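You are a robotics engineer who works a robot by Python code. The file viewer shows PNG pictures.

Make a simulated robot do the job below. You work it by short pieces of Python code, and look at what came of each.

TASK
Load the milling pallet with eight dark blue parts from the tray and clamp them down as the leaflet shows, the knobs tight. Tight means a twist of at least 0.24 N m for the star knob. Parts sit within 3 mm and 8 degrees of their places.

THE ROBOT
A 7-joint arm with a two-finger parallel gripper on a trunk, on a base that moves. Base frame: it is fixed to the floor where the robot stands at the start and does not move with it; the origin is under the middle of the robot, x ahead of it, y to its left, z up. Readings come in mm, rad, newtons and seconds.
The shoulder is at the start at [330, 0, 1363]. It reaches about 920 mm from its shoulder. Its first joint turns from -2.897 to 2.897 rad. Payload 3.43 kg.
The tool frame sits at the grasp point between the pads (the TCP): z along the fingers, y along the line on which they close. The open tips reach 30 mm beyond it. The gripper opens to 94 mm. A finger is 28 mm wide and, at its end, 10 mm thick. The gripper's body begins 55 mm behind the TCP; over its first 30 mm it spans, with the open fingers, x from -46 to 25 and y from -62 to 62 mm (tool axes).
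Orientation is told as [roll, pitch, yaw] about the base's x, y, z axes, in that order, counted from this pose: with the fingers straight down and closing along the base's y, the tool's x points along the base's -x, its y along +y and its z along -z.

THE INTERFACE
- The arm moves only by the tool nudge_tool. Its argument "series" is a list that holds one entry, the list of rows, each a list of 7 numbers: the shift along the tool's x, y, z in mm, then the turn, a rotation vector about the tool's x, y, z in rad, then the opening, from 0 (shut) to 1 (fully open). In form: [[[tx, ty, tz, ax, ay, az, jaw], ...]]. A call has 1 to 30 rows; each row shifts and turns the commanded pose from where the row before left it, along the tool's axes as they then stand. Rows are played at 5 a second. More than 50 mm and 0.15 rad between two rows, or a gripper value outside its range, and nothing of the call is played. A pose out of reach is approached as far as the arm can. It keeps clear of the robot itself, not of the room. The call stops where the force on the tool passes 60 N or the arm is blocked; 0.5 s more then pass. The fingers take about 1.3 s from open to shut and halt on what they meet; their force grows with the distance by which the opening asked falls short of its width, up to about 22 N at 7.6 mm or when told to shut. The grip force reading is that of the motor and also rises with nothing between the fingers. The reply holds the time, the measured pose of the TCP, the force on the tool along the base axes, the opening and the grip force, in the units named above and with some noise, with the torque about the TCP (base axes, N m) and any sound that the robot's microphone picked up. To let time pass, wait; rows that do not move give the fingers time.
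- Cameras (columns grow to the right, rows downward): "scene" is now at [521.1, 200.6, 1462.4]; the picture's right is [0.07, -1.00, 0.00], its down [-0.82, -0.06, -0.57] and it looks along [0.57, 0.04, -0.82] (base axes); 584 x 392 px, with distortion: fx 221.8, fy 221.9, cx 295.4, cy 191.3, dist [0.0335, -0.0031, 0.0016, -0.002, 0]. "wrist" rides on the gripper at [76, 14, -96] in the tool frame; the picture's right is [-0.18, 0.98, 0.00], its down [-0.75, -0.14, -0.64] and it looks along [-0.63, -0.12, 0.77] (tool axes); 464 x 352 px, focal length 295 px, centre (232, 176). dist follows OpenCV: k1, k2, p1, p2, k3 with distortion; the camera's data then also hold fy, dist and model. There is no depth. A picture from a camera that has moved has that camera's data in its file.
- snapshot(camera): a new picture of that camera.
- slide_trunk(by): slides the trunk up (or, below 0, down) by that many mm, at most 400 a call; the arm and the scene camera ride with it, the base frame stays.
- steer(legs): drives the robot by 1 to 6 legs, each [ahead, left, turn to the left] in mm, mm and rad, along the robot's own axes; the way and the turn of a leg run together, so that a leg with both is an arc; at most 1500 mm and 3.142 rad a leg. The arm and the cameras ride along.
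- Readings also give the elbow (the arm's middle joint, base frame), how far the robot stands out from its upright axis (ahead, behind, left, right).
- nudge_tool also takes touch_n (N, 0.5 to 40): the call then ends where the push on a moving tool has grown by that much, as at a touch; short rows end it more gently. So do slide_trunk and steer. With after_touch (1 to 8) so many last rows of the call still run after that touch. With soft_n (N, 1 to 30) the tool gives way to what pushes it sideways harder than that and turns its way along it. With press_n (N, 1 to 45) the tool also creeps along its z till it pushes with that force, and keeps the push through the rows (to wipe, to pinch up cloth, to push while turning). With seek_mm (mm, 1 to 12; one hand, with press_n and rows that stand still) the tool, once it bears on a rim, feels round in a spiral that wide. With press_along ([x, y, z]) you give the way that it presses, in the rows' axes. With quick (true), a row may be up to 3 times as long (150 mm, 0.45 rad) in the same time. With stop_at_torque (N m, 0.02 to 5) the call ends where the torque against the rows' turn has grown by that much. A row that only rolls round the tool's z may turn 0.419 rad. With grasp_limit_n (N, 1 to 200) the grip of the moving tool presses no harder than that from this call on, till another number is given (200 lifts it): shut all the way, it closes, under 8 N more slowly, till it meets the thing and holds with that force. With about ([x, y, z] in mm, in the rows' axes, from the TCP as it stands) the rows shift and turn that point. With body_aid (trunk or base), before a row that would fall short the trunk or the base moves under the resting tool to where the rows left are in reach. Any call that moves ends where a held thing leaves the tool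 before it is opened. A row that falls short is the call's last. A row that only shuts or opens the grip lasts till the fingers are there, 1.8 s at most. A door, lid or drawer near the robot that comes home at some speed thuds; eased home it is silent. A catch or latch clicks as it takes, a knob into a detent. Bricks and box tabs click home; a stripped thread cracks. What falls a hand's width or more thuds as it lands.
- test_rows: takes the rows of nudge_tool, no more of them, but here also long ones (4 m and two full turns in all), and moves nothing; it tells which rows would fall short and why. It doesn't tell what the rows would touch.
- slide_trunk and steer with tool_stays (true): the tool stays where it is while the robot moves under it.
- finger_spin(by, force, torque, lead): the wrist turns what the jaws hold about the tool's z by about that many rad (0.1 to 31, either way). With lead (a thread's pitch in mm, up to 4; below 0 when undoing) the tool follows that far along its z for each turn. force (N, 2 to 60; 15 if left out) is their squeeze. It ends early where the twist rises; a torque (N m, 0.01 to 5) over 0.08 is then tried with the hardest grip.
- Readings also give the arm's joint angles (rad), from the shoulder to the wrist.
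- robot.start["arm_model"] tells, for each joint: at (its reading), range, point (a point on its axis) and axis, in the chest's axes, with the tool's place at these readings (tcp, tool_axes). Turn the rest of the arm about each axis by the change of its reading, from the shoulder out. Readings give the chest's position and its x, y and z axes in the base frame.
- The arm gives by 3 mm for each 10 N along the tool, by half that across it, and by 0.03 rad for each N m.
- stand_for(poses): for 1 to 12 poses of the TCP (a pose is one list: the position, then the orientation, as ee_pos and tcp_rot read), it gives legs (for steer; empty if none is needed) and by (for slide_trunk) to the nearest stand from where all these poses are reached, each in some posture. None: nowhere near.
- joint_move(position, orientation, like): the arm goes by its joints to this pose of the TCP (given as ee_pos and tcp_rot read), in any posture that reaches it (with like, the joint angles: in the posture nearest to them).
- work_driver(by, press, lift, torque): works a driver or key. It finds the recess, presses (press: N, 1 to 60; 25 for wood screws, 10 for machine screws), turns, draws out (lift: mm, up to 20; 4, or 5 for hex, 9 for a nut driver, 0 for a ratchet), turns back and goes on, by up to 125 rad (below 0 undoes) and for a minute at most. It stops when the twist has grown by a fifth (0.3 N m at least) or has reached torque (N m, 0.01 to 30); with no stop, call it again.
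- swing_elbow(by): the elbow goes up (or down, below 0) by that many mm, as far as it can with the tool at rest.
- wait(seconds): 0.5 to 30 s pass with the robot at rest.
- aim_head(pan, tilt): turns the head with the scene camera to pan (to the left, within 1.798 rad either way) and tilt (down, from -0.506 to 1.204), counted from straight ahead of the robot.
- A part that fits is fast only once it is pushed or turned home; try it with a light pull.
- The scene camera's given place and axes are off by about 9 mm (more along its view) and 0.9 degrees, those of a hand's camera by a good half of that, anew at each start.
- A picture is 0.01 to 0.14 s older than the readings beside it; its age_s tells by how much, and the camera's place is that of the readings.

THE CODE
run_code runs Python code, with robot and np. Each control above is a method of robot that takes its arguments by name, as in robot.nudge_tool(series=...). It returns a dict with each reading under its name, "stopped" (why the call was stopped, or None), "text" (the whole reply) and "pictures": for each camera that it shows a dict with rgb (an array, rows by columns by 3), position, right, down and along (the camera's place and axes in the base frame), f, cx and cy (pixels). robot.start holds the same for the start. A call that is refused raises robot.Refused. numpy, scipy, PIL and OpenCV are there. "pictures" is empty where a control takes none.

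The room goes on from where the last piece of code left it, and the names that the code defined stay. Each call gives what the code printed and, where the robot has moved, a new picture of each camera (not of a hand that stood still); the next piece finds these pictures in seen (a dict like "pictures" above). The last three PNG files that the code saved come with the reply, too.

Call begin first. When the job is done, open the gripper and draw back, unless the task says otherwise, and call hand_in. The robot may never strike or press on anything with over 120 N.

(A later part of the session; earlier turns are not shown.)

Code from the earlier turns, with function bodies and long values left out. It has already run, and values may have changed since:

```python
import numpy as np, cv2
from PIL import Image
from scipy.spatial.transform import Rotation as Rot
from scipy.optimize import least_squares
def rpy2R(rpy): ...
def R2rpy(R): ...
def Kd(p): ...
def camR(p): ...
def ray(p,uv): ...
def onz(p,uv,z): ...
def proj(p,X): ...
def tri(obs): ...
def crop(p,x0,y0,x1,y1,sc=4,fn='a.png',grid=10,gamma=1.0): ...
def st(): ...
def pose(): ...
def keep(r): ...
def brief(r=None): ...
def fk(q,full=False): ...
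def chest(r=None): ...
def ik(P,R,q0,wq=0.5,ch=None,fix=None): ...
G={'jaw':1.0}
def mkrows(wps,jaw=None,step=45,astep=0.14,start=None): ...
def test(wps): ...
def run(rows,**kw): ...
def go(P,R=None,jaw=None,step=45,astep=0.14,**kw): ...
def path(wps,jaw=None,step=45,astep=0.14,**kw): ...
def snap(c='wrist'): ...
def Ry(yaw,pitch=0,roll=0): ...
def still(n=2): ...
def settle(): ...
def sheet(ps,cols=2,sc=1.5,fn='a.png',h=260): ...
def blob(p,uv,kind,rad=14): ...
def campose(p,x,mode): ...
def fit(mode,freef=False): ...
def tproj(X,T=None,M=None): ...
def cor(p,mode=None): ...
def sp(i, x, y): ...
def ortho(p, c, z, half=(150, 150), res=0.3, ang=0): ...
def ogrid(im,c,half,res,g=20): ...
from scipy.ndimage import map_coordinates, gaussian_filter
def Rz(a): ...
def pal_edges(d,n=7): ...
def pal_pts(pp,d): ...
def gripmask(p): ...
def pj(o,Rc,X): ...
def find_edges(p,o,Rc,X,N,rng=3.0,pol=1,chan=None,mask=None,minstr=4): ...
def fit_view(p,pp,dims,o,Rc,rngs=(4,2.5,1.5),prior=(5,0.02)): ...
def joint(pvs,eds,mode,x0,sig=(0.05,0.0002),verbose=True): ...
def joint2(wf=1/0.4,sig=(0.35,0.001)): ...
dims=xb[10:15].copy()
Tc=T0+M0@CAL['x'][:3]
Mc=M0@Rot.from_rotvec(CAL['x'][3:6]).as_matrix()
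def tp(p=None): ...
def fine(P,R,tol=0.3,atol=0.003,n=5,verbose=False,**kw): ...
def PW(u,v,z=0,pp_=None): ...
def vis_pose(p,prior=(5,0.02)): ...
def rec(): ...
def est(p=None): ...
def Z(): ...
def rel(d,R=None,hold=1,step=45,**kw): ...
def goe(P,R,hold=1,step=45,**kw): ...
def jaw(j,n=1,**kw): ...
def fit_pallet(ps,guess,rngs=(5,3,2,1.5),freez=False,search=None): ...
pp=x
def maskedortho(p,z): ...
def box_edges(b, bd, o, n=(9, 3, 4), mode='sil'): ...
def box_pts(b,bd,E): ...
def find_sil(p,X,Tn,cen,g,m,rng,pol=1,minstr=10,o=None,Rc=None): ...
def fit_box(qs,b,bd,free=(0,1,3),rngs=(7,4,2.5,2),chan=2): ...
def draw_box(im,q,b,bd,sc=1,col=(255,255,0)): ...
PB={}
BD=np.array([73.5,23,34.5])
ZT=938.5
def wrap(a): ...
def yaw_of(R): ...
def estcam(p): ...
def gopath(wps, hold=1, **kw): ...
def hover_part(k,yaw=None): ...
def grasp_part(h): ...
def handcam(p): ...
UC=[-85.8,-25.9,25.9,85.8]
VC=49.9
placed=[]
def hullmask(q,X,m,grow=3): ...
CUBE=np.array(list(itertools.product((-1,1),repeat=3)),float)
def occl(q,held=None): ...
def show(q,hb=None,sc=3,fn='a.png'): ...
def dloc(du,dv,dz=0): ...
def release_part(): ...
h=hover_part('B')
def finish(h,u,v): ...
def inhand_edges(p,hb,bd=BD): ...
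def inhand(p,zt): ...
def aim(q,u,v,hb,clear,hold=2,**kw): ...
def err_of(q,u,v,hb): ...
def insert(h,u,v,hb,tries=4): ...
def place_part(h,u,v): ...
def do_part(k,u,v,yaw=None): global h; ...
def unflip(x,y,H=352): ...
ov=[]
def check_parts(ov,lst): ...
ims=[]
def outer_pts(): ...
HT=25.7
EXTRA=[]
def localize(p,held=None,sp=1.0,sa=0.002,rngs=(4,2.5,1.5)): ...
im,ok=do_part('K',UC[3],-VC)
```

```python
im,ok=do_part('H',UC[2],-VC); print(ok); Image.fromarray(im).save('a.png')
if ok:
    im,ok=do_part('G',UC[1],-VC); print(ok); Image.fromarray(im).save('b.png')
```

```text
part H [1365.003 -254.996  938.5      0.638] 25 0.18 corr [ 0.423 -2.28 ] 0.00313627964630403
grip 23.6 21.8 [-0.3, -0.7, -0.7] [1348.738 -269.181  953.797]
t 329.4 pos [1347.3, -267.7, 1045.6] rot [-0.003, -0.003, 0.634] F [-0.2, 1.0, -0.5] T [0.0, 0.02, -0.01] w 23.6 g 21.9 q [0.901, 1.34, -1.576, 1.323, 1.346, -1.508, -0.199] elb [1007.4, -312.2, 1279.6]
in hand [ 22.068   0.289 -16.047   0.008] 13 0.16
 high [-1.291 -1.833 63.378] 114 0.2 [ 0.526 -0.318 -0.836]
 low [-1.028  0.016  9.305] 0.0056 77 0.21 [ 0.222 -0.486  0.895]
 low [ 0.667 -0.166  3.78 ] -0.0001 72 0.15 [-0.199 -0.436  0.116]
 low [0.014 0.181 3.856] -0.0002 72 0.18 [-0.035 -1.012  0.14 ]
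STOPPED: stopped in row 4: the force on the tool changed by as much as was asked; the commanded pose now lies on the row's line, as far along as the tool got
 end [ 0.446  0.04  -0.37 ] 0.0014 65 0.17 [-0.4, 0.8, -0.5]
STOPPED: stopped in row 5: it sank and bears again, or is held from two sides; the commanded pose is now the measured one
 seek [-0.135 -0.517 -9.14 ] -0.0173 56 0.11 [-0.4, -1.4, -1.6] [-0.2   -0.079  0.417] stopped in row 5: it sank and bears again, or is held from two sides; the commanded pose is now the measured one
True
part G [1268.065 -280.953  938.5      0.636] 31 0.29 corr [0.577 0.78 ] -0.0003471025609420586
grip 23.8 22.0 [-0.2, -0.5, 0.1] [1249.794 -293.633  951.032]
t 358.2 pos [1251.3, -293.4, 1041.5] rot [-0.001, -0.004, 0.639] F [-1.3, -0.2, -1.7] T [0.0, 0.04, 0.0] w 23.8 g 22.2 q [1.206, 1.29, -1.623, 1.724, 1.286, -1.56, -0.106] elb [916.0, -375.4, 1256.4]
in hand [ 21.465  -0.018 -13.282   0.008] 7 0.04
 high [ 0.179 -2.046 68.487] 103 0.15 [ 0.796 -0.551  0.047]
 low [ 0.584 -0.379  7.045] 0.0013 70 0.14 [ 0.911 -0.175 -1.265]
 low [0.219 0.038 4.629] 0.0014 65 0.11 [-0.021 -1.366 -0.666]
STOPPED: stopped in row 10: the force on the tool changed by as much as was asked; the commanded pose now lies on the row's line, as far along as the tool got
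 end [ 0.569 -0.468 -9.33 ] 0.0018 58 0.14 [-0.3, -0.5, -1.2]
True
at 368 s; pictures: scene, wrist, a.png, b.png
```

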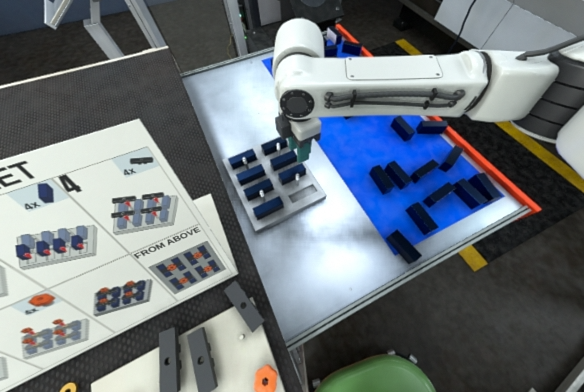

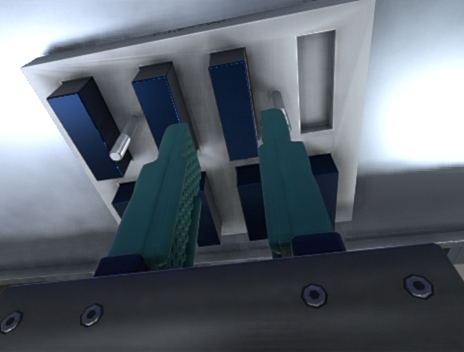

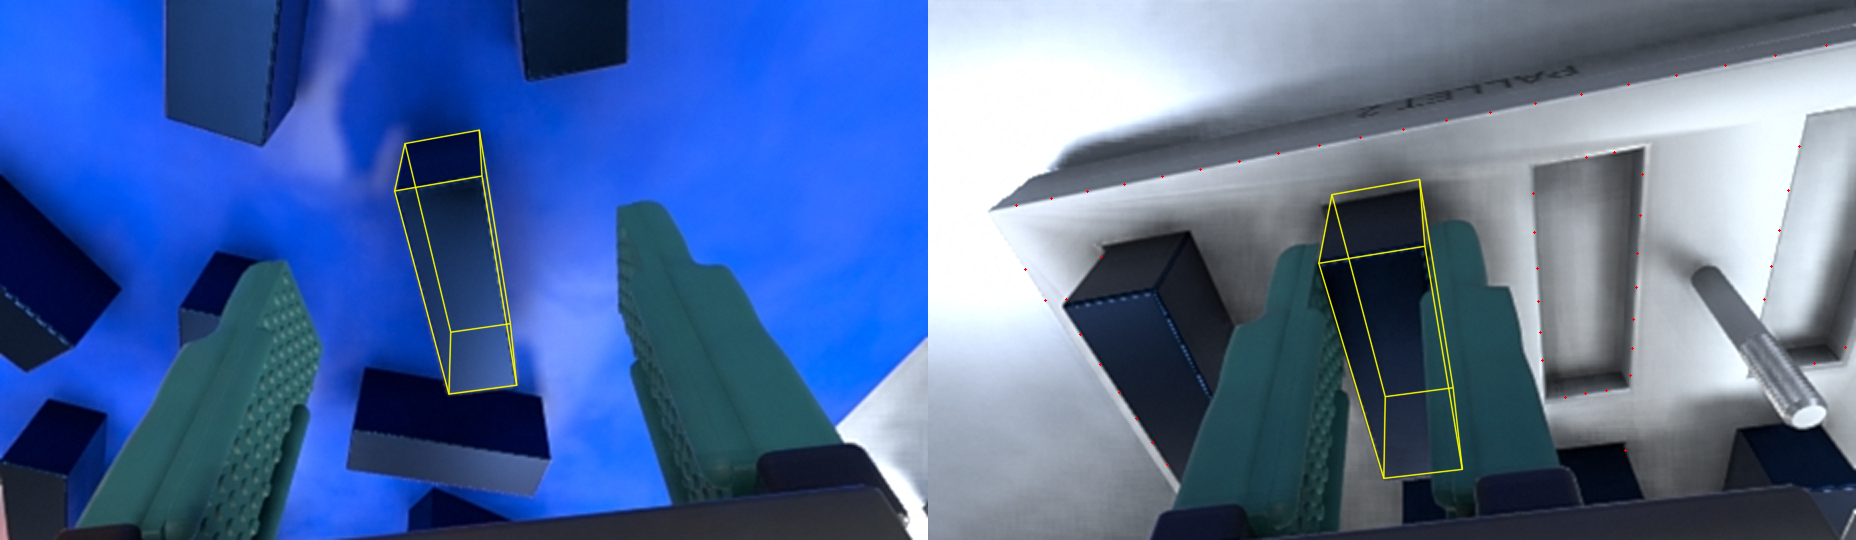

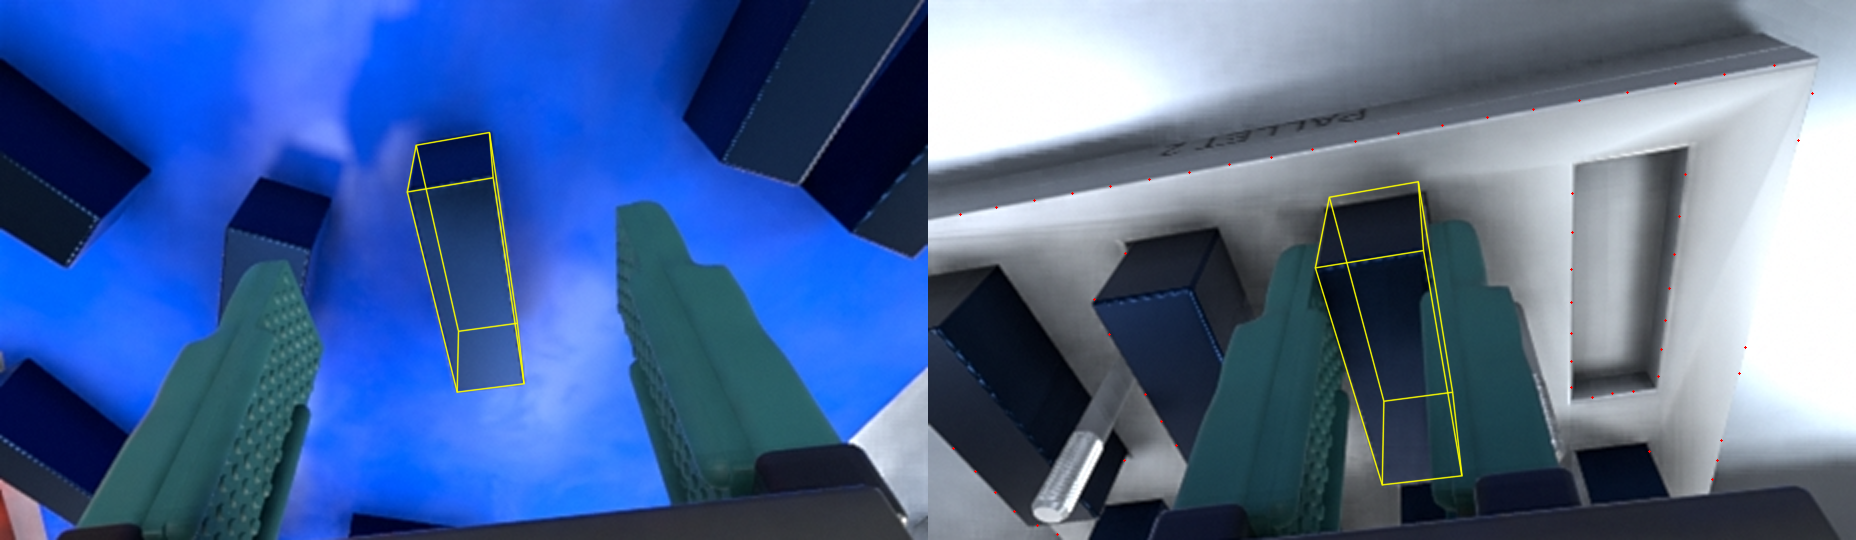

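```python
im,ok=do_part('E',UC[0],-VC); print(ok); Image.fromarray(im).save('a.png')
if ok:
    G['jaw']=1.0; ov=[]
    for P,y in [(PW(0,-50,130),pp[3]+np.pi/2),(PW(-30,-30,120),pp[3]+0.9),(PW(40,-30,120),pp[3]+2.3)]:
        gopath([(P,y)],hold=3); p=snap(); q=localize(p); print(q['n'],q['m'],q['dx'],q['da']); ov.append(q)
    check_parts(ov,placed); sheet(ov,fn='b.png',sc=1.6)
```

```text
part E [1162.66  -190.509  938.5      0.092] 32 0.38 corr [ 2.668 -0.546] 0.0062636113684543665
grip 23.5 22.2 [-0.2, 0.2, 0.5] [1141.914 -191.749  952.022]
t 378.1 pos [1142.4, -191.9, 1043.2] rot [-0.004, 0.0, 0.096] F [0.1, -0.9, -1.6] T [-0.01, 0.06, -0.01] w 23.5 g 21.8 q [1.37, 1.199, -1.73, 2.25, 1.18, -1.688, 0.798] elb [857.2, -384.8, 1224.8]
STOPPED: stopped in row 5: the held thing left the tool; the commanded pose is now the measured one
Traceback (most recent call last):
  File "code61", line 2, in <module>
    im,ok=do_part('E',UC[0],-VC); print(ok); Image.fromarray(im).save('a.png')
          ~~~~~~~^^^^^^^^^^^^^^^
  File "code55", line 19, in do_part
    ok=place_part(h,u,v)
  File "code55", line 5, in place_part
    gopath([(PW(u,v-OFF,118),yawP)],hold=3); p=snap()
    ~~~~~~^^^^^^^^^^^^^^^^^^^^^^^^^^^^^^^^^
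  File "code45", line 23, in gopath
    if r.get('stopped'): raise RuntimeError(r['stopped'])
                         ^^^^^^^^^^^^^^^^^^^^^^^^^^^^^^^^
RuntimeError: stopped in row 5: the held thing left the tool; the commanded pose is now the measured one
at 379 s; pictures: scene, wrist
```

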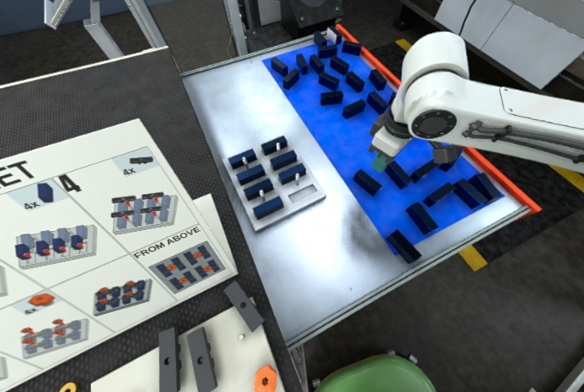

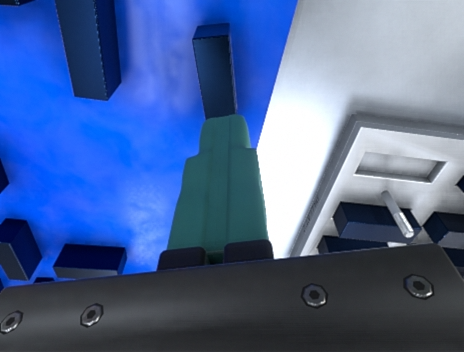

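```python
print(st()['text']); jaw(0.8); still(2); q=estcam(snap())
a=onz(q,(212,37),ZT); b_=onz(q,(221,116),ZT); print(a,b_)
c=(a+b_)/2; x,n,m=fit_box([q],[c[0],c[1],ZT,np.arctan2(*(b_-a)[1::-1])],BD,rngs=(8,6,4,2.5,2)); print(x,n,m)
PB['E2']=x
xf,n,m=fit_box([q],PB['F'][:4],BD); print('F',xf[:4],PB['F'][:4])
im=cv2.resize(q['rgb'][:270],None,fx=2,fy=2,interpolation=cv2.INTER_CUBIC); draw_box(im,q,x[:4],BD,2); draw_box(im,q,PB['F'][:4],BD,2)
Image.fromarray(np.hstack([im,cv2.resize(h['held']['rgb'][:270],None,fx=2,fy=2,interpolation=cv2.INTER_CUBIC)])).save('a.png')
```

```text
t: 379.4
ee_pos: [1156.2, -142.5, 1044.1]
tcp_rot: [0.001, 0.002, 0.513]
wrist_force: [0.4, 0.9, -0.8]
ft_torque: [-0.02, -0.01, -0.01]
width: 0.0
grip_force: 16.3
joint angles: [1.246, 1.232, -1.749, 2.25, 1.199, -1.651, 0.513]
elbow: [896.4, -371.1, 1236.3]
joints allow a turn about the tool's z of: [2.618, -3.665]
trunk travel left (down, up): [-560.0, 50.0]
robot x, y, heading: [419.0, -58.6, 0.005]
stands out: [782.0, 450.0, 342.0, 395.0]
chest position: [752.1, -55.3, 1364.9]
chest axes: [[1.0, 0.0058, -0.0003], [-0.0058, 1.0, -0.0002], [0.0003, 0.0002, 1.0]]
head pan, tilt: [-0.302, 1.1]
stopped in row 5: the held thing left the tool; the commanded pose is now the measured one
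[1131.757 -162.187  938.5  ] [1182.207 -139.681  938.5  ]
[1165.583 -148.295  938.5      0.429   73.5     23.      34.5  ] 31 0.36700963961703403
F [1163.658 -239.137  938.747    0.192] [1163.617 -239.475  938.747    0.189]
at 382 s; pictures: scene, wrist, a.png
```

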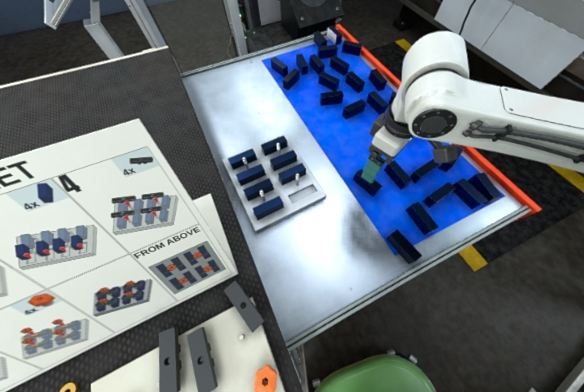

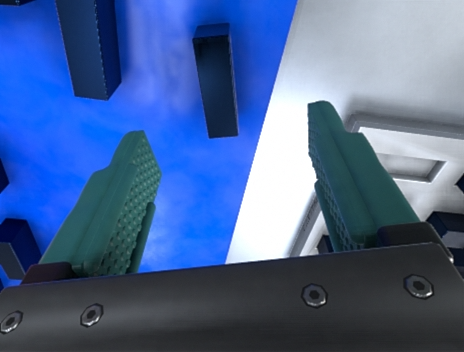

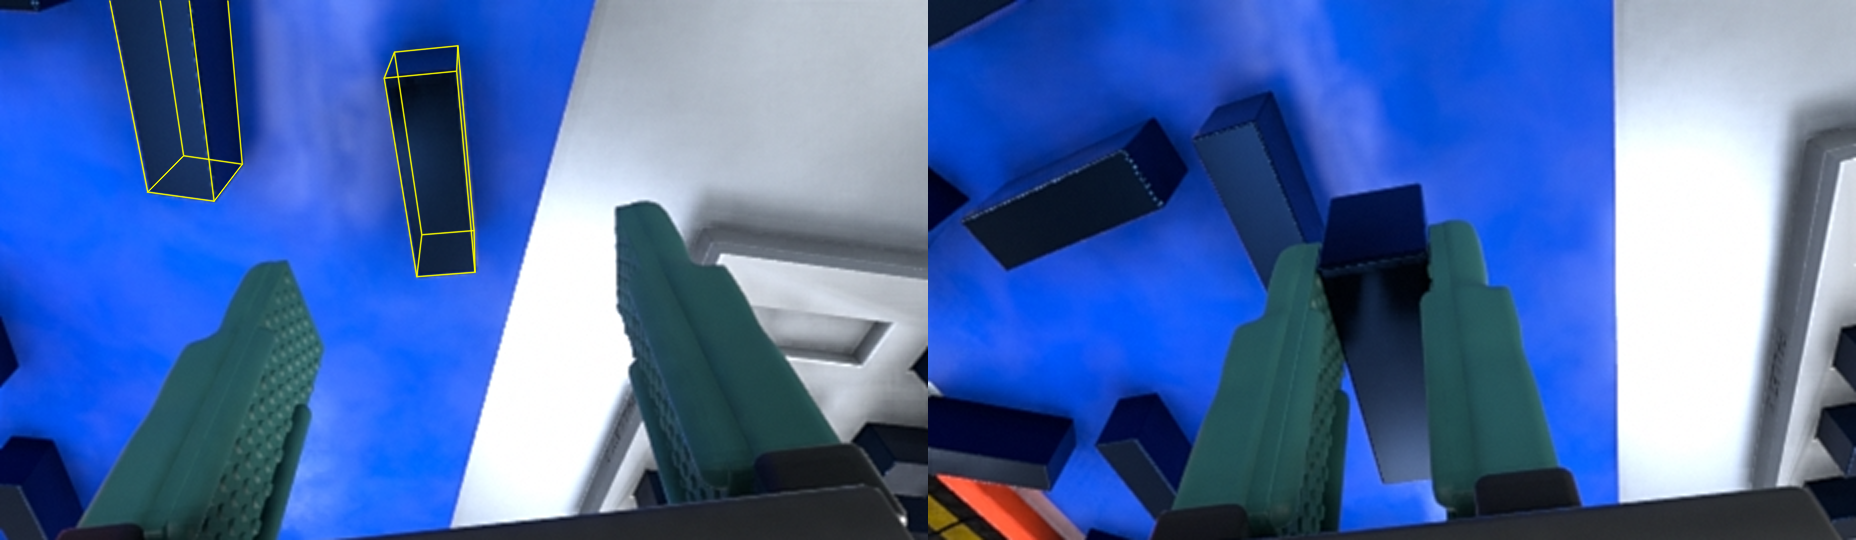

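```python
SP={'step':28,'astep':0.09}
def gopath(wps,hold=1,**kw):
    P,R=est(); y=yaw_of(R); 
    if y<-2.2: y+=2*np.pi
    out=[]
    for Pn,yn in wps:
        Pn=np.array(Pn,float); n=int(abs(yn-y)//2.0)+1
        for i in range(1,n+1): out.append((P+(Pn-P)*i/n,Ry(y+(yn-y)*i/n)))
        P,y=Pn,yn
    rows=mkrows(out,start=est(),step=SP['step'],astep=SP['astep'])+[Z()]*hold
    for i in range(0,len(rows),30):
        t=robot.test_rows(series=[rows[i:i+30]])['text']
        if 'every' not in t: raise RuntimeError(t)
        r=run(rows[i:i+30],**kw)
        if r.get('stopped'): raise RuntimeError(r['stopped'])
    return r
im,ok=do_part('E2',UC[0],-VC); print(ok); Image.fromarray(im).save('a.png')
if ok:
    G['jaw']=1.0; ov=[]
    for P,y in [(PW(0,-50,130),pp[3]+np.pi/2),(PW(-30,-30,120),pp[3]+0.9),(PW(40,-30,120),pp[3]+2.3)]:
        gopath([(P,y)],hold=3); p=snap(); q=localize(p); print(q['n'],q['m'],q['dx'],q['da']); ov.append(q)
    check_parts(ov,placed); sheet(ov,fn='b.png',sc=1.6)
```

```text
part E2 [1166.105 -147.546  938.5      0.434] 30 0.19 corr [-0.451  0.188] 0.0034053730509717717
grip 23.7 22.1 [-1.0, 0.3, 0.4] [1144.685 -156.568  951.648]
t 388.7 pos [1147.8, -155.4, 1043.0] rot [-0.003, -0.002, 0.43] F [0.8, -0.4, -1.6] T [-0.01, 0.01, 0.02] w 23.7 g 21.8 q [1.292, 1.22, -1.754, 2.271, 1.183, -1.662, 0.569] elb [884.4, -376.4, 1231.9]
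in hand [ 22.915   0.206 -13.898   0.008] 13 0.15
 high [-2.939 -1.9   68.761] 77 0.16 [-0.372 -1.256  0.277]
 low [-0.079 -1.638  7.768] 0.0003 40 0.08 [-0.086 -1.285 -0.517]
 low [0.225 0.684 3.647] 0.0006 40 0.13 [-0.372 -1.892 -0.06 ]
 low [0.206 0.516 3.757] 0.0005 38 0.12 [-0.354 -1.842 -0.094]
STOPPED: stopped in row 4: the force on the tool changed by as much as was asked; the commanded pose now lies on the row's line, as far along as the tool got
 end [0.543 0.219 0.006] 0.0025 38 0.11 [0.2, -0.1, -1.4]
STOPPED: stopped in row 5: it sank and bears again, or is held from two sides; the commanded pose is now the measured one
 seek [ 0.146 -0.779 -9.532] 0.0051 29 0.07 [-1.1, -0.3, -1.0] [ 0.852 -1.513 -0.624] stopped in row 5: it sank and bears again, or is held from two sides; the commanded pose is now the measured one
True
108 0.29929613582050796 [ 0.261 -0.13  -0.169] [-0.    -0.001 -0.004]
112 0.33153040605213774 [-0.725  0.194  0.041] [ 0.001  0.001 -0.004]
104 0.2448081682201414 [ 0.472 -0.345 -0.144] [-0.001 -0.001 -0.004]
(85.8, 49.9) [ 0.121  0.229 25.473] 0.0032 47 0.1
(25.9, 49.9) [-0.1    0.251 25.72 ] -0.0058 63 0.12
(-25.9, 49.9) [-0.421  0.044 25.792] 0.0023 61 0.14
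(-85.8, 49.9) [-0.256 -0.25  25.666] -0.0116 36 0.18
(85.8, -49.9) [ 0.132 -0.101 26.25 ] -0.0006 48 0.22
(25.9, -49.9) [-0.18  -0.012 26.115] -0.0143 72 0.18
(-25.9, -49.9) [ 0.256 -0.297 26.205] 0.0007 74 0.19
(-85.8, -49.9) [ 0.338 -0.476 26.282] 0.0048 29 0.19
at 410 s; pictures: scene, wrist, a.png, b.png
```

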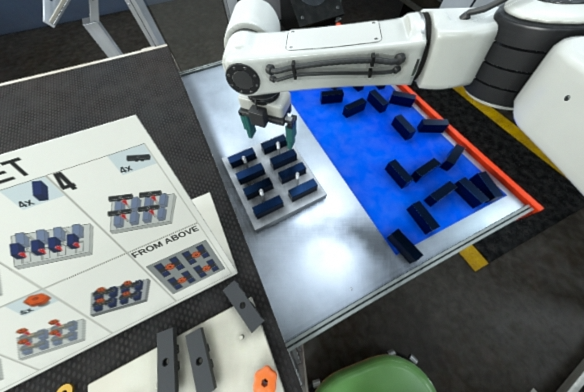

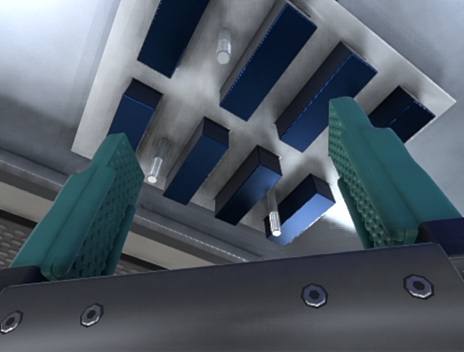

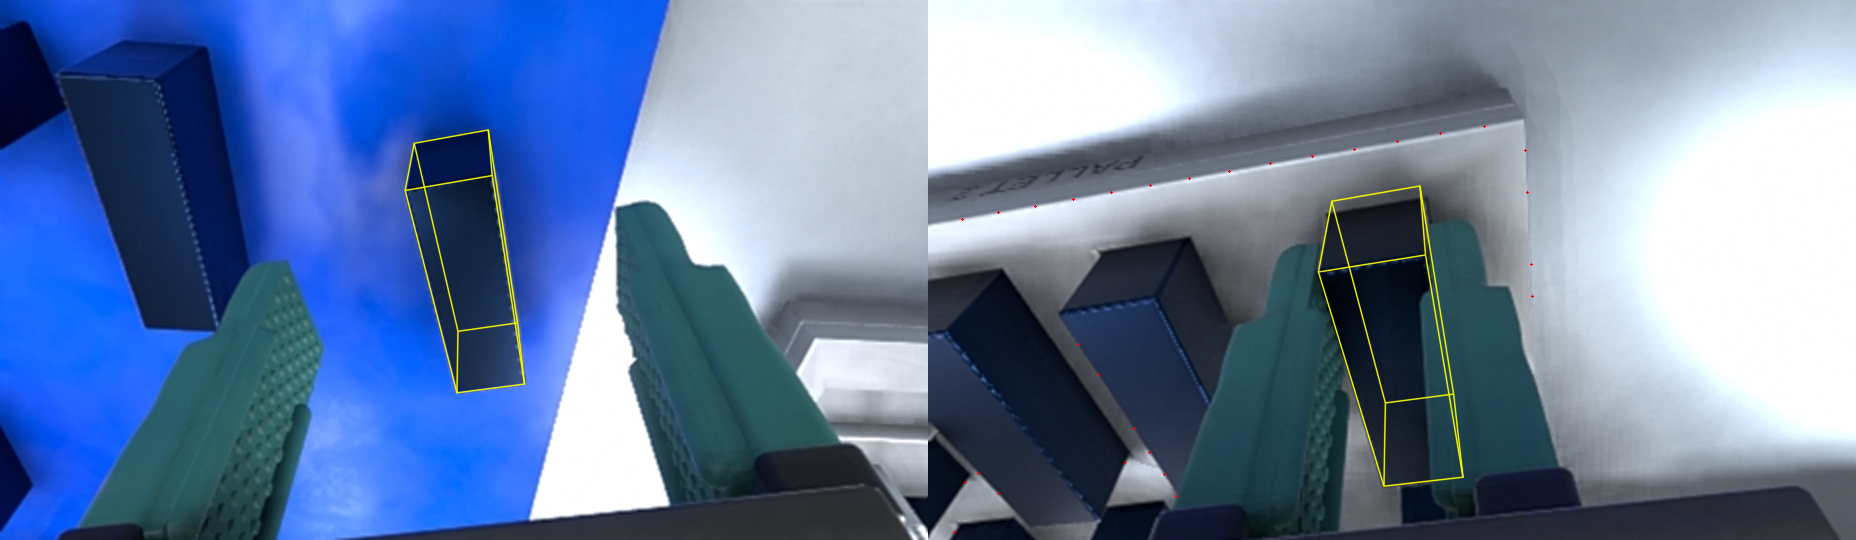

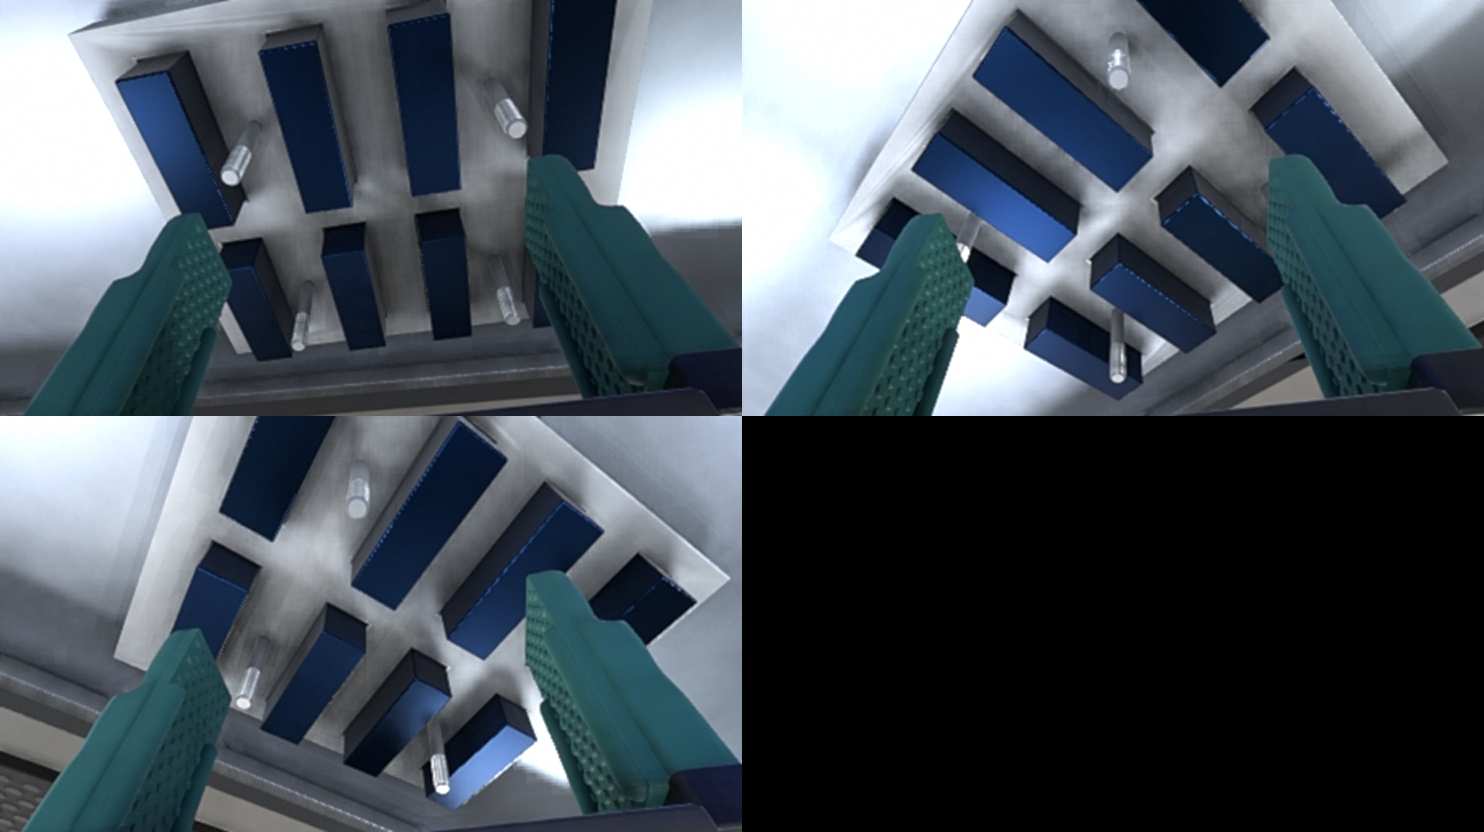

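```python
def update_pp(qs):
    global pp
    out=[]
    for q in qs:
        q=localize(q['raw'] if 'raw' in q else q,sp=3,sa=0.004); e=estcam(q['raw'])
        D=e['R']@q['R'].T; out.append(np.r_[e['P']+D@(pp[:3]-q['P']),pp[3]+Rot.from_matrix(D).as_rotvec()[2]])
    out=np.array(out); print(out); z=pp[2]; pp=out.mean(0); pp[2]=z
update_pp(ov); ov=[localize(q['raw']) for q in ov]; print(pp,[ (q['n'],round(q['m'],2)) for q in ov])
def circ(c,r,n=24): 
    a=np.linspace(0,2*np.pi,n,endpoint=False); return np.array(c)+r*np.c_[np.cos(a),np.sin(a),0*a]
def dpoly(im,q,X,off,sc,col=(255,0,0),dots=True):
    u=(proj(q,X)-off+.5)*sc-.5
    for a in u: cv2.circle(im,(int(round(a[0])),int(round(a[1]))),1,col,-1)
STUDS=[(55.8,VC),(-55.8,VC),(55.8,-VC),(-55.8,-VC)]
rows=[]
for q in ov:
    row=[]
    for (u,v) in STUDS:
        c=proj(q,PW(u,v,48)).astype(int); x0,y0=np.clip(c-20,0,[423,311]); im=crop(q,x0,y0,x0+40,y0+40,9,None,grid=0)
        dpoly(im,q,circ(PW(u,v,52),3,12),[x0,y0],9); row.append(im)
    rows.append(np.hstack(row))
Image.fromarray(np.vstack(rows)).save('a.png')
```

```text
[[1259.2     96.686  924.704    0.206]
 [1260.581   96.403  924.34     0.205]
 [1259.076   96.992  924.66     0.205]]
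[1259.619   96.694  924.408    0.206] [(108, np.float64(0.23)), (112, np.float64(0.28)), (103, np.float64(0.2))]
at 410 s; pictures: a.png
```

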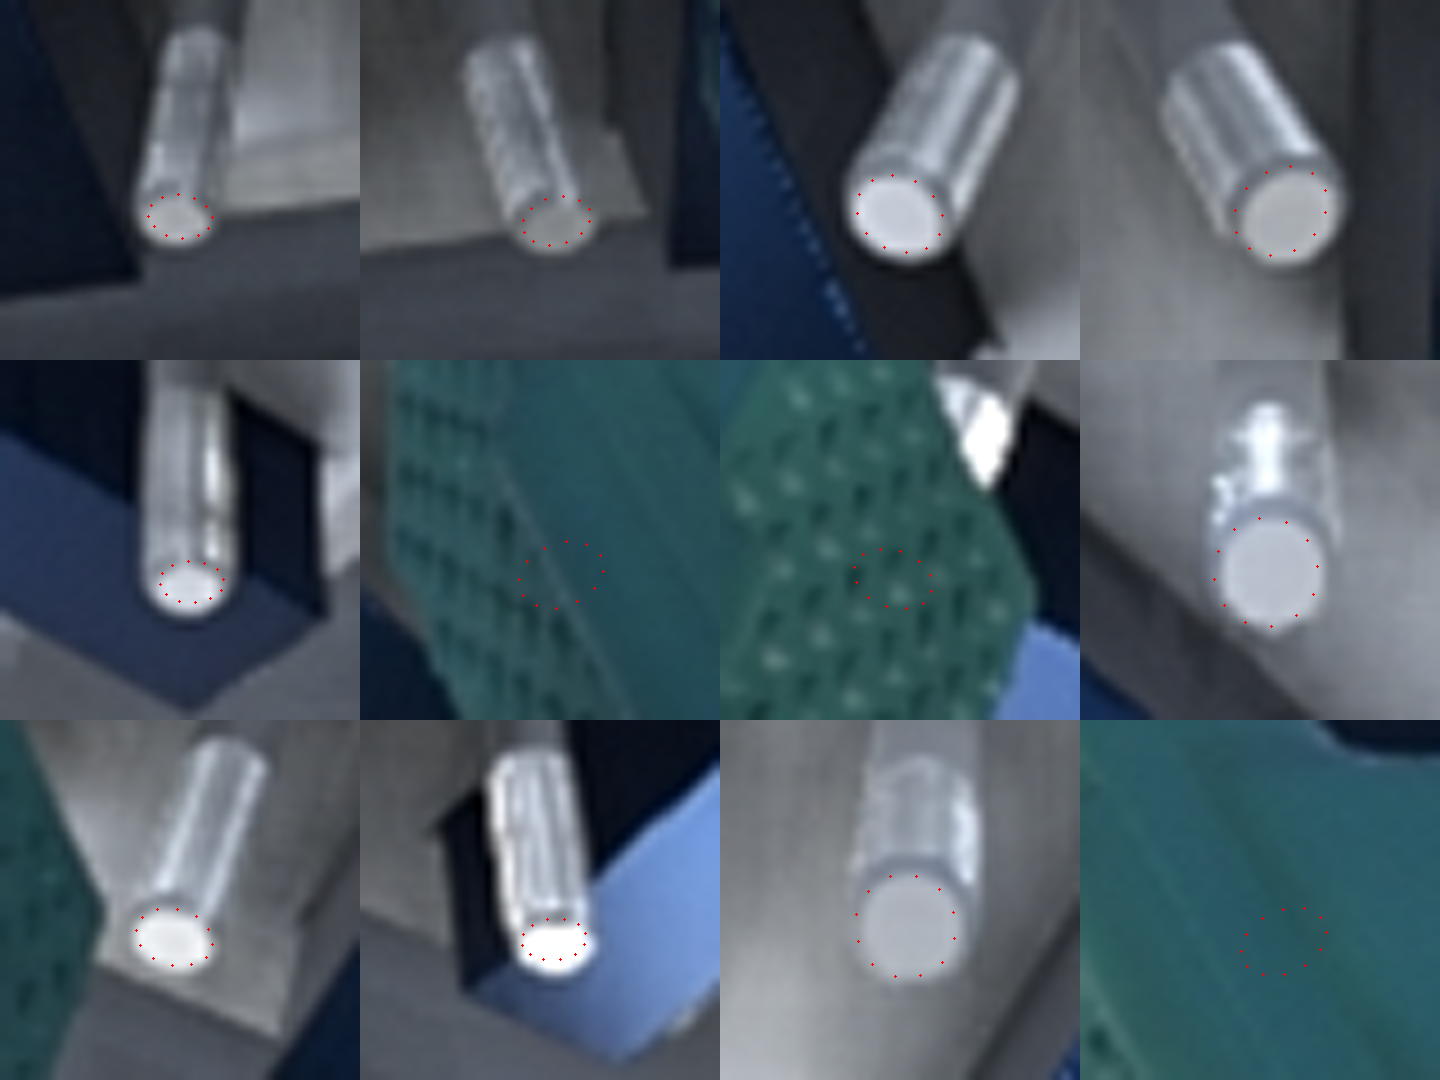

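```python
SH=52.7
def base(): return np.array(st()['robot x, y, heading'],float)
def drive(pts):
    b=base(); legs=[]; pos=b[:2].copy(); th=b[2]
    for i,p_ in enumerate(pts):
        d=Rz(th)[:2,:2].T@(np.array(p_[:2],float)-pos); dth=(p_[2]-th) if len(p_)>2 else 0.0
        legs.append([float(d[0]),float(d[1]),float(dth)]); pos=np.array(p_[:2],float); th+=dth
    r=keep(robot.steer(legs=legs)); print('base',r['robot x, y, heading'],'tcp',r['ee_pos'],'w',r['width'])
    if r.get('stopped'): raise RuntimeError(r['stopped'])
    return r
gopath([((1180,-20,1130),0.2)]); brief()
drive([(80,-60),(80,250)])
keep(robot.aim_head(pan=0.0,tilt=1.0)); brief()
```

```text
t 415.8 pos [1180.9, -22.1, 1129.2] rot [0.002, -0.006, 0.198] F [0.1, -0.2, -0.3] T [0.01, -0.01, 0.02] w 93.8 g 0.0 q [0.906, 1.419, -1.566, 2.262, 1.45, -1.667, 1.155] elb [1007.3, -321.3, 1307.5]
base [89.7, 245.2, 0.007] tcp [848.8, 283.3, 1128.2] w 93.8
t 421.0 pos [848.7, 283.1, 1128.2] rot [0.003, -0.003, 0.2] F [0.0, -0.5, -0.5] T [0.01, 0.0, 0.02] w 93.8 g 0.0 q [0.906, 1.419, -1.564, 2.26, 1.454, -1.669, 1.154] elb [678.0, -16.9, 1302.6]
at 421 s; pictures: scene, wrist
```

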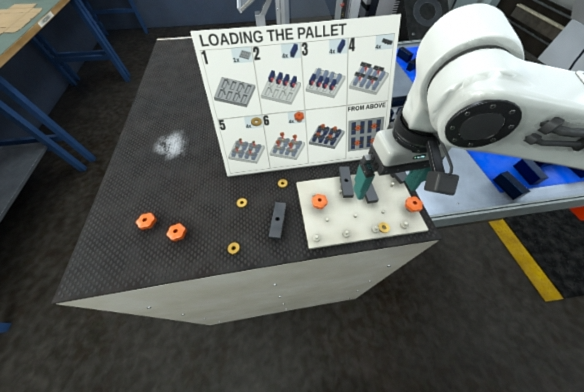

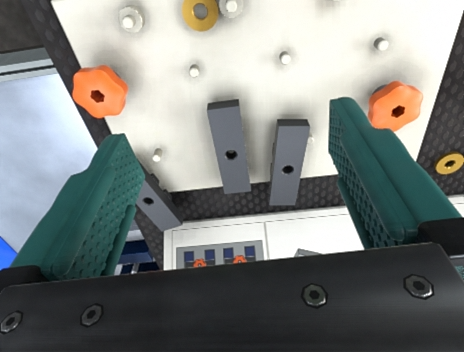

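```python
Sk=snap('scene')
for k,uv,z in [('s4',(277,218),1021),('wC',(241.5,202),1003),('wD',(233.5,248),1003),('wB',(282.5,183),1003),('k3',(176.5,230),1028),('k4',(146.5,219.5),1028),('k1',(320,201),1036)]: print(k,onz(Sk,uv,z))
kv=[]
for P,R in [((900,280,1085),Ry(0.1)),((890,250,1095),Ry(-1.2,-0.3)),((895,330,1095),Ry(-1.3,-0.4)),((850,500,1090),Ry(0.0)),((840,560,1085),Ry(-1.4,-0.4))]:
    t=test([(P,R)])
    if 'every' not in t: print(t); continue
    go(P,R); still(2); brief(); kv.append(estcam(snap()))
sheet(kv,fn='a.png',sc=1.7)
```

```text
s4 [ 820.035  485.352 1021.   ]
wC [ 870.082  572.71  1003.   ]
wD [ 759.8    573.868 1003.   ]
wB [ 925.153  478.215 1003.   ]
k3 [ 789.331  688.561 1028.   ]
k4 [ 813.044  757.182 1028.   ]
k1 [ 854.405  391.523 1036.   ]
t 422.2 pos [899.5, 279.7, 1086.0] rot [-0.004, 0.0, 0.102] F [-0.2, -0.4, -0.3] T [0.04, -0.01, 0.0] w 93.8 g 0.0 q [0.838, 1.361, -1.625, 2.058, 1.358, -1.625, 1.124] elb [692.2, 5.9, 1279.8]
t 425.5 pos [889.9, 249.9, 1094.4] rot [0.0, -0.294, -1.204] F [0.8, -0.6, 0.4] T [0.04, 0.01, -0.01] w 93.8 g 0.1 q [0.822, 1.421, -1.721, 2.147, 1.196, -1.772, 2.534] elb [697.9, 9.4, 1304.3]
t 426.8 pos [895.6, 331.6, 1096.5] rot [0.003, -0.403, -1.3] F [-0.4, -0.2, -0.1] T [0.01, 0.01, 0.03] w 93.8 g 0.1 q [0.546, 1.522, -1.796, 2.044, 1.293, -1.777, 2.82] elb [755.0, 90.8, 1341.0]
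t 429.8 pos [847.6, 500.7, 1088.1] rot [0.0, 0.004, 0.0] F [1.1, 0.3, 0.0] T [-0.01, 0.0, 0.04] w 93.8 g 0.0 q [0.335, 1.477, -1.696, 1.988, 1.436, -1.496, 1.67] elb [779.1, 168.6, 1322.3]
t 433.7 pos [842.5, 558.4, 1086.2] rot [0.001, -0.402, -1.398] F [0.7, -0.1, -1.1] T [-0.01, 0.02, 0.02] w 93.8 g 0.1 q [-0.393, 2.033, -2.492, 1.672, 2.089, -1.115, 3.007] elb [730.0, 402.0, 1505.2]
at 434 s; pictures: scene, wrist, a.png
```

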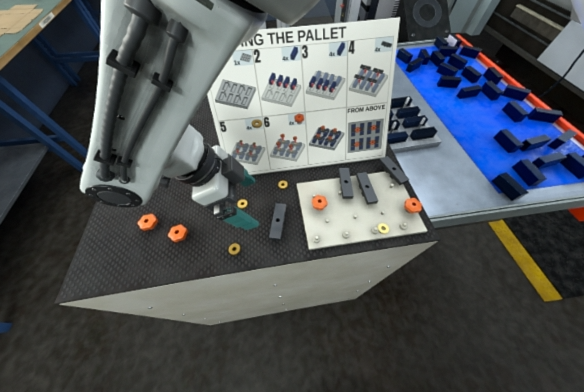

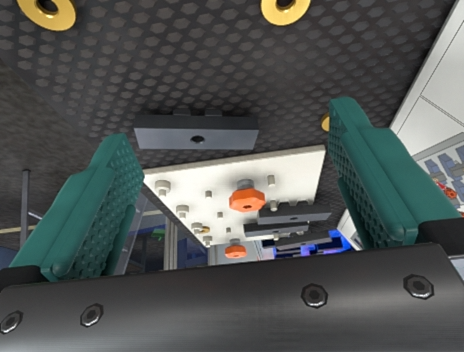

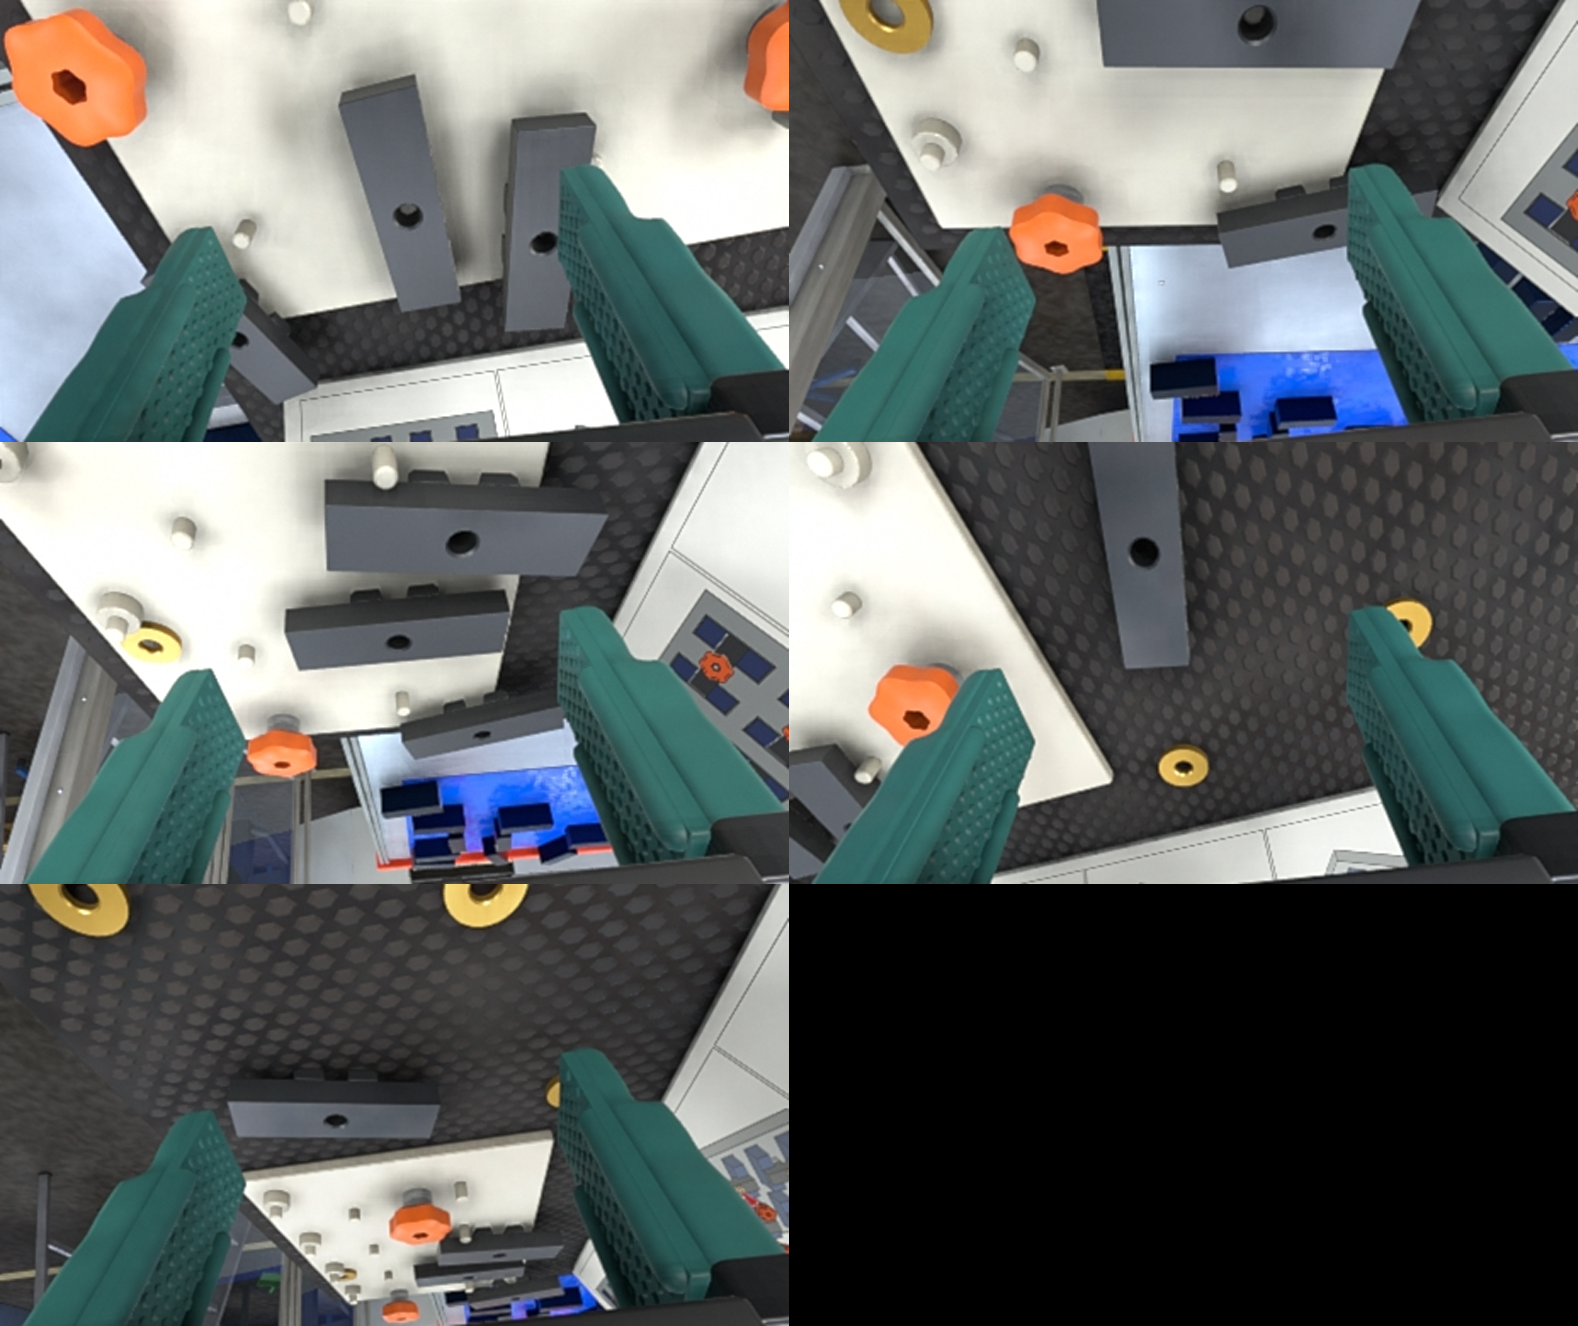

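```python
go((840,480,1110),Ry(0.0)); go((850,350,1110),Ry(0.0)); still(2); brief(); kv.append(estcam(snap()))
def sp2(i,x,y,sc=1.7): return ((x-(i%2)*464*sc+.5)/sc-.5,(y-(i//2)*260*sc+.5)/sc-.5)
# s2 top corners: views 0 and 2
c1,e=tri([(kv[0],sp2(0,339,105)),(kv[2],sp2(2,298,669)),(kv[1],sp2(1,1104,66))]);print(c1,e)
c2,e=tri([(kv[0],sp2(0,416,84)),(kv[2],sp2(2,286,637))]);print(c2,e)
c3,e=tri([(kv[0],sp2(0,403,311)),(kv[2],sp2(2,502,652)),(kv[1],sp2(1,1394,68))]);print(c3,e)
c4,e=tri([(kv[0],sp2(0,460,303)),(kv[2],sp2(2,509,613))]);print(c4,e)
print(np.linalg.norm(c1-c2),np.linalg.norm(c3-c4),np.linalg.norm(c1-c3),np.linalg.norm(c2-c4))
print('s4 hole',tri([(kv[3],sp2(3,1143,551)),(kv[4],sp2(4,336,1121))]))
print('s4 c',tri([(kv[3],sp2(3,1126,669)),(kv[4],sp2(4,430,1137))]),tri([(kv[3],sp2(3,1189,665)),(kv[4],sp2(4,440,1104))]))
print('s3 hole',tri([(kv[0],sp2(0,239,340)),(kv[1],sp2(1,1324,231)),(kv[2],sp2(2,482,734))]))
print('s1 hole',tri([(kv[0],sp2(0,543,242)),(kv[2],sp2(2,462,543))]))
crop(kv[2],160,0,370,200,6,'a.png',gamma=0.6); crop(kv[4],120,95,280,160,8,'b.png',gamma=0.6);
```

```text
t 438.0 pos [850.2, 348.4, 1111.9] rot [-0.005, -0.004, -0.007] F [0.2, 0.0, -0.1] T [0.01, 0.02, 0.02] w 93.8 g 0.0 q [0.644, 1.878, -1.937, 2.213, 1.609, -1.101, 1.513] elb [727.0, 63.3, 1463.2]
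[ 869.427  267.722 1027.83 ] [array([ 0.3, -2.6]), array([1.1, 0.9]), array([ 0.9, -0.2])]
[ 865.767  290.466 1029.309] [array([ 0.1, -0.3]), array([0.2, 0.1])]
[ 951.8    281.411 1027.898] [array([-0.1, -0.7]), array([0.2, 0.5]), array([ 0.7, -0.2])]
[ 948.115  304.133 1028.256] [array([ 0.2, -1.6]), array([1.3, 1.1])]
23.084472138343475 23.021429453097884 83.50266859365142 83.48076385985424
s4 hole (array([ 824.361,  493.478, 1019.586]), [array([-0.1,  0.9]), array([-0.6, -0.3])])
s4 c (array([ 865.37 ,  477.654, 1019.744]), [array([-0. ,  0.2]), array([-0.1, -0.1])]) (array([ 867.844,  501.163, 1019.302]), [array([ 0., -0.]), array([0., 0.])])
s3 hole (array([ 961.972,  212.36 , 1028.456]), [array([-0.1, -1.5]), array([ 1.2, -0. ]), array([0.1, 0.7])])
s1 hole (array([ 923.307,  333.575, 1026.841]), [array([ 0.3, -1.1]), array([1. , 0.7])])
at 438 s; pictures: scene, wrist, a.png, b.png
```

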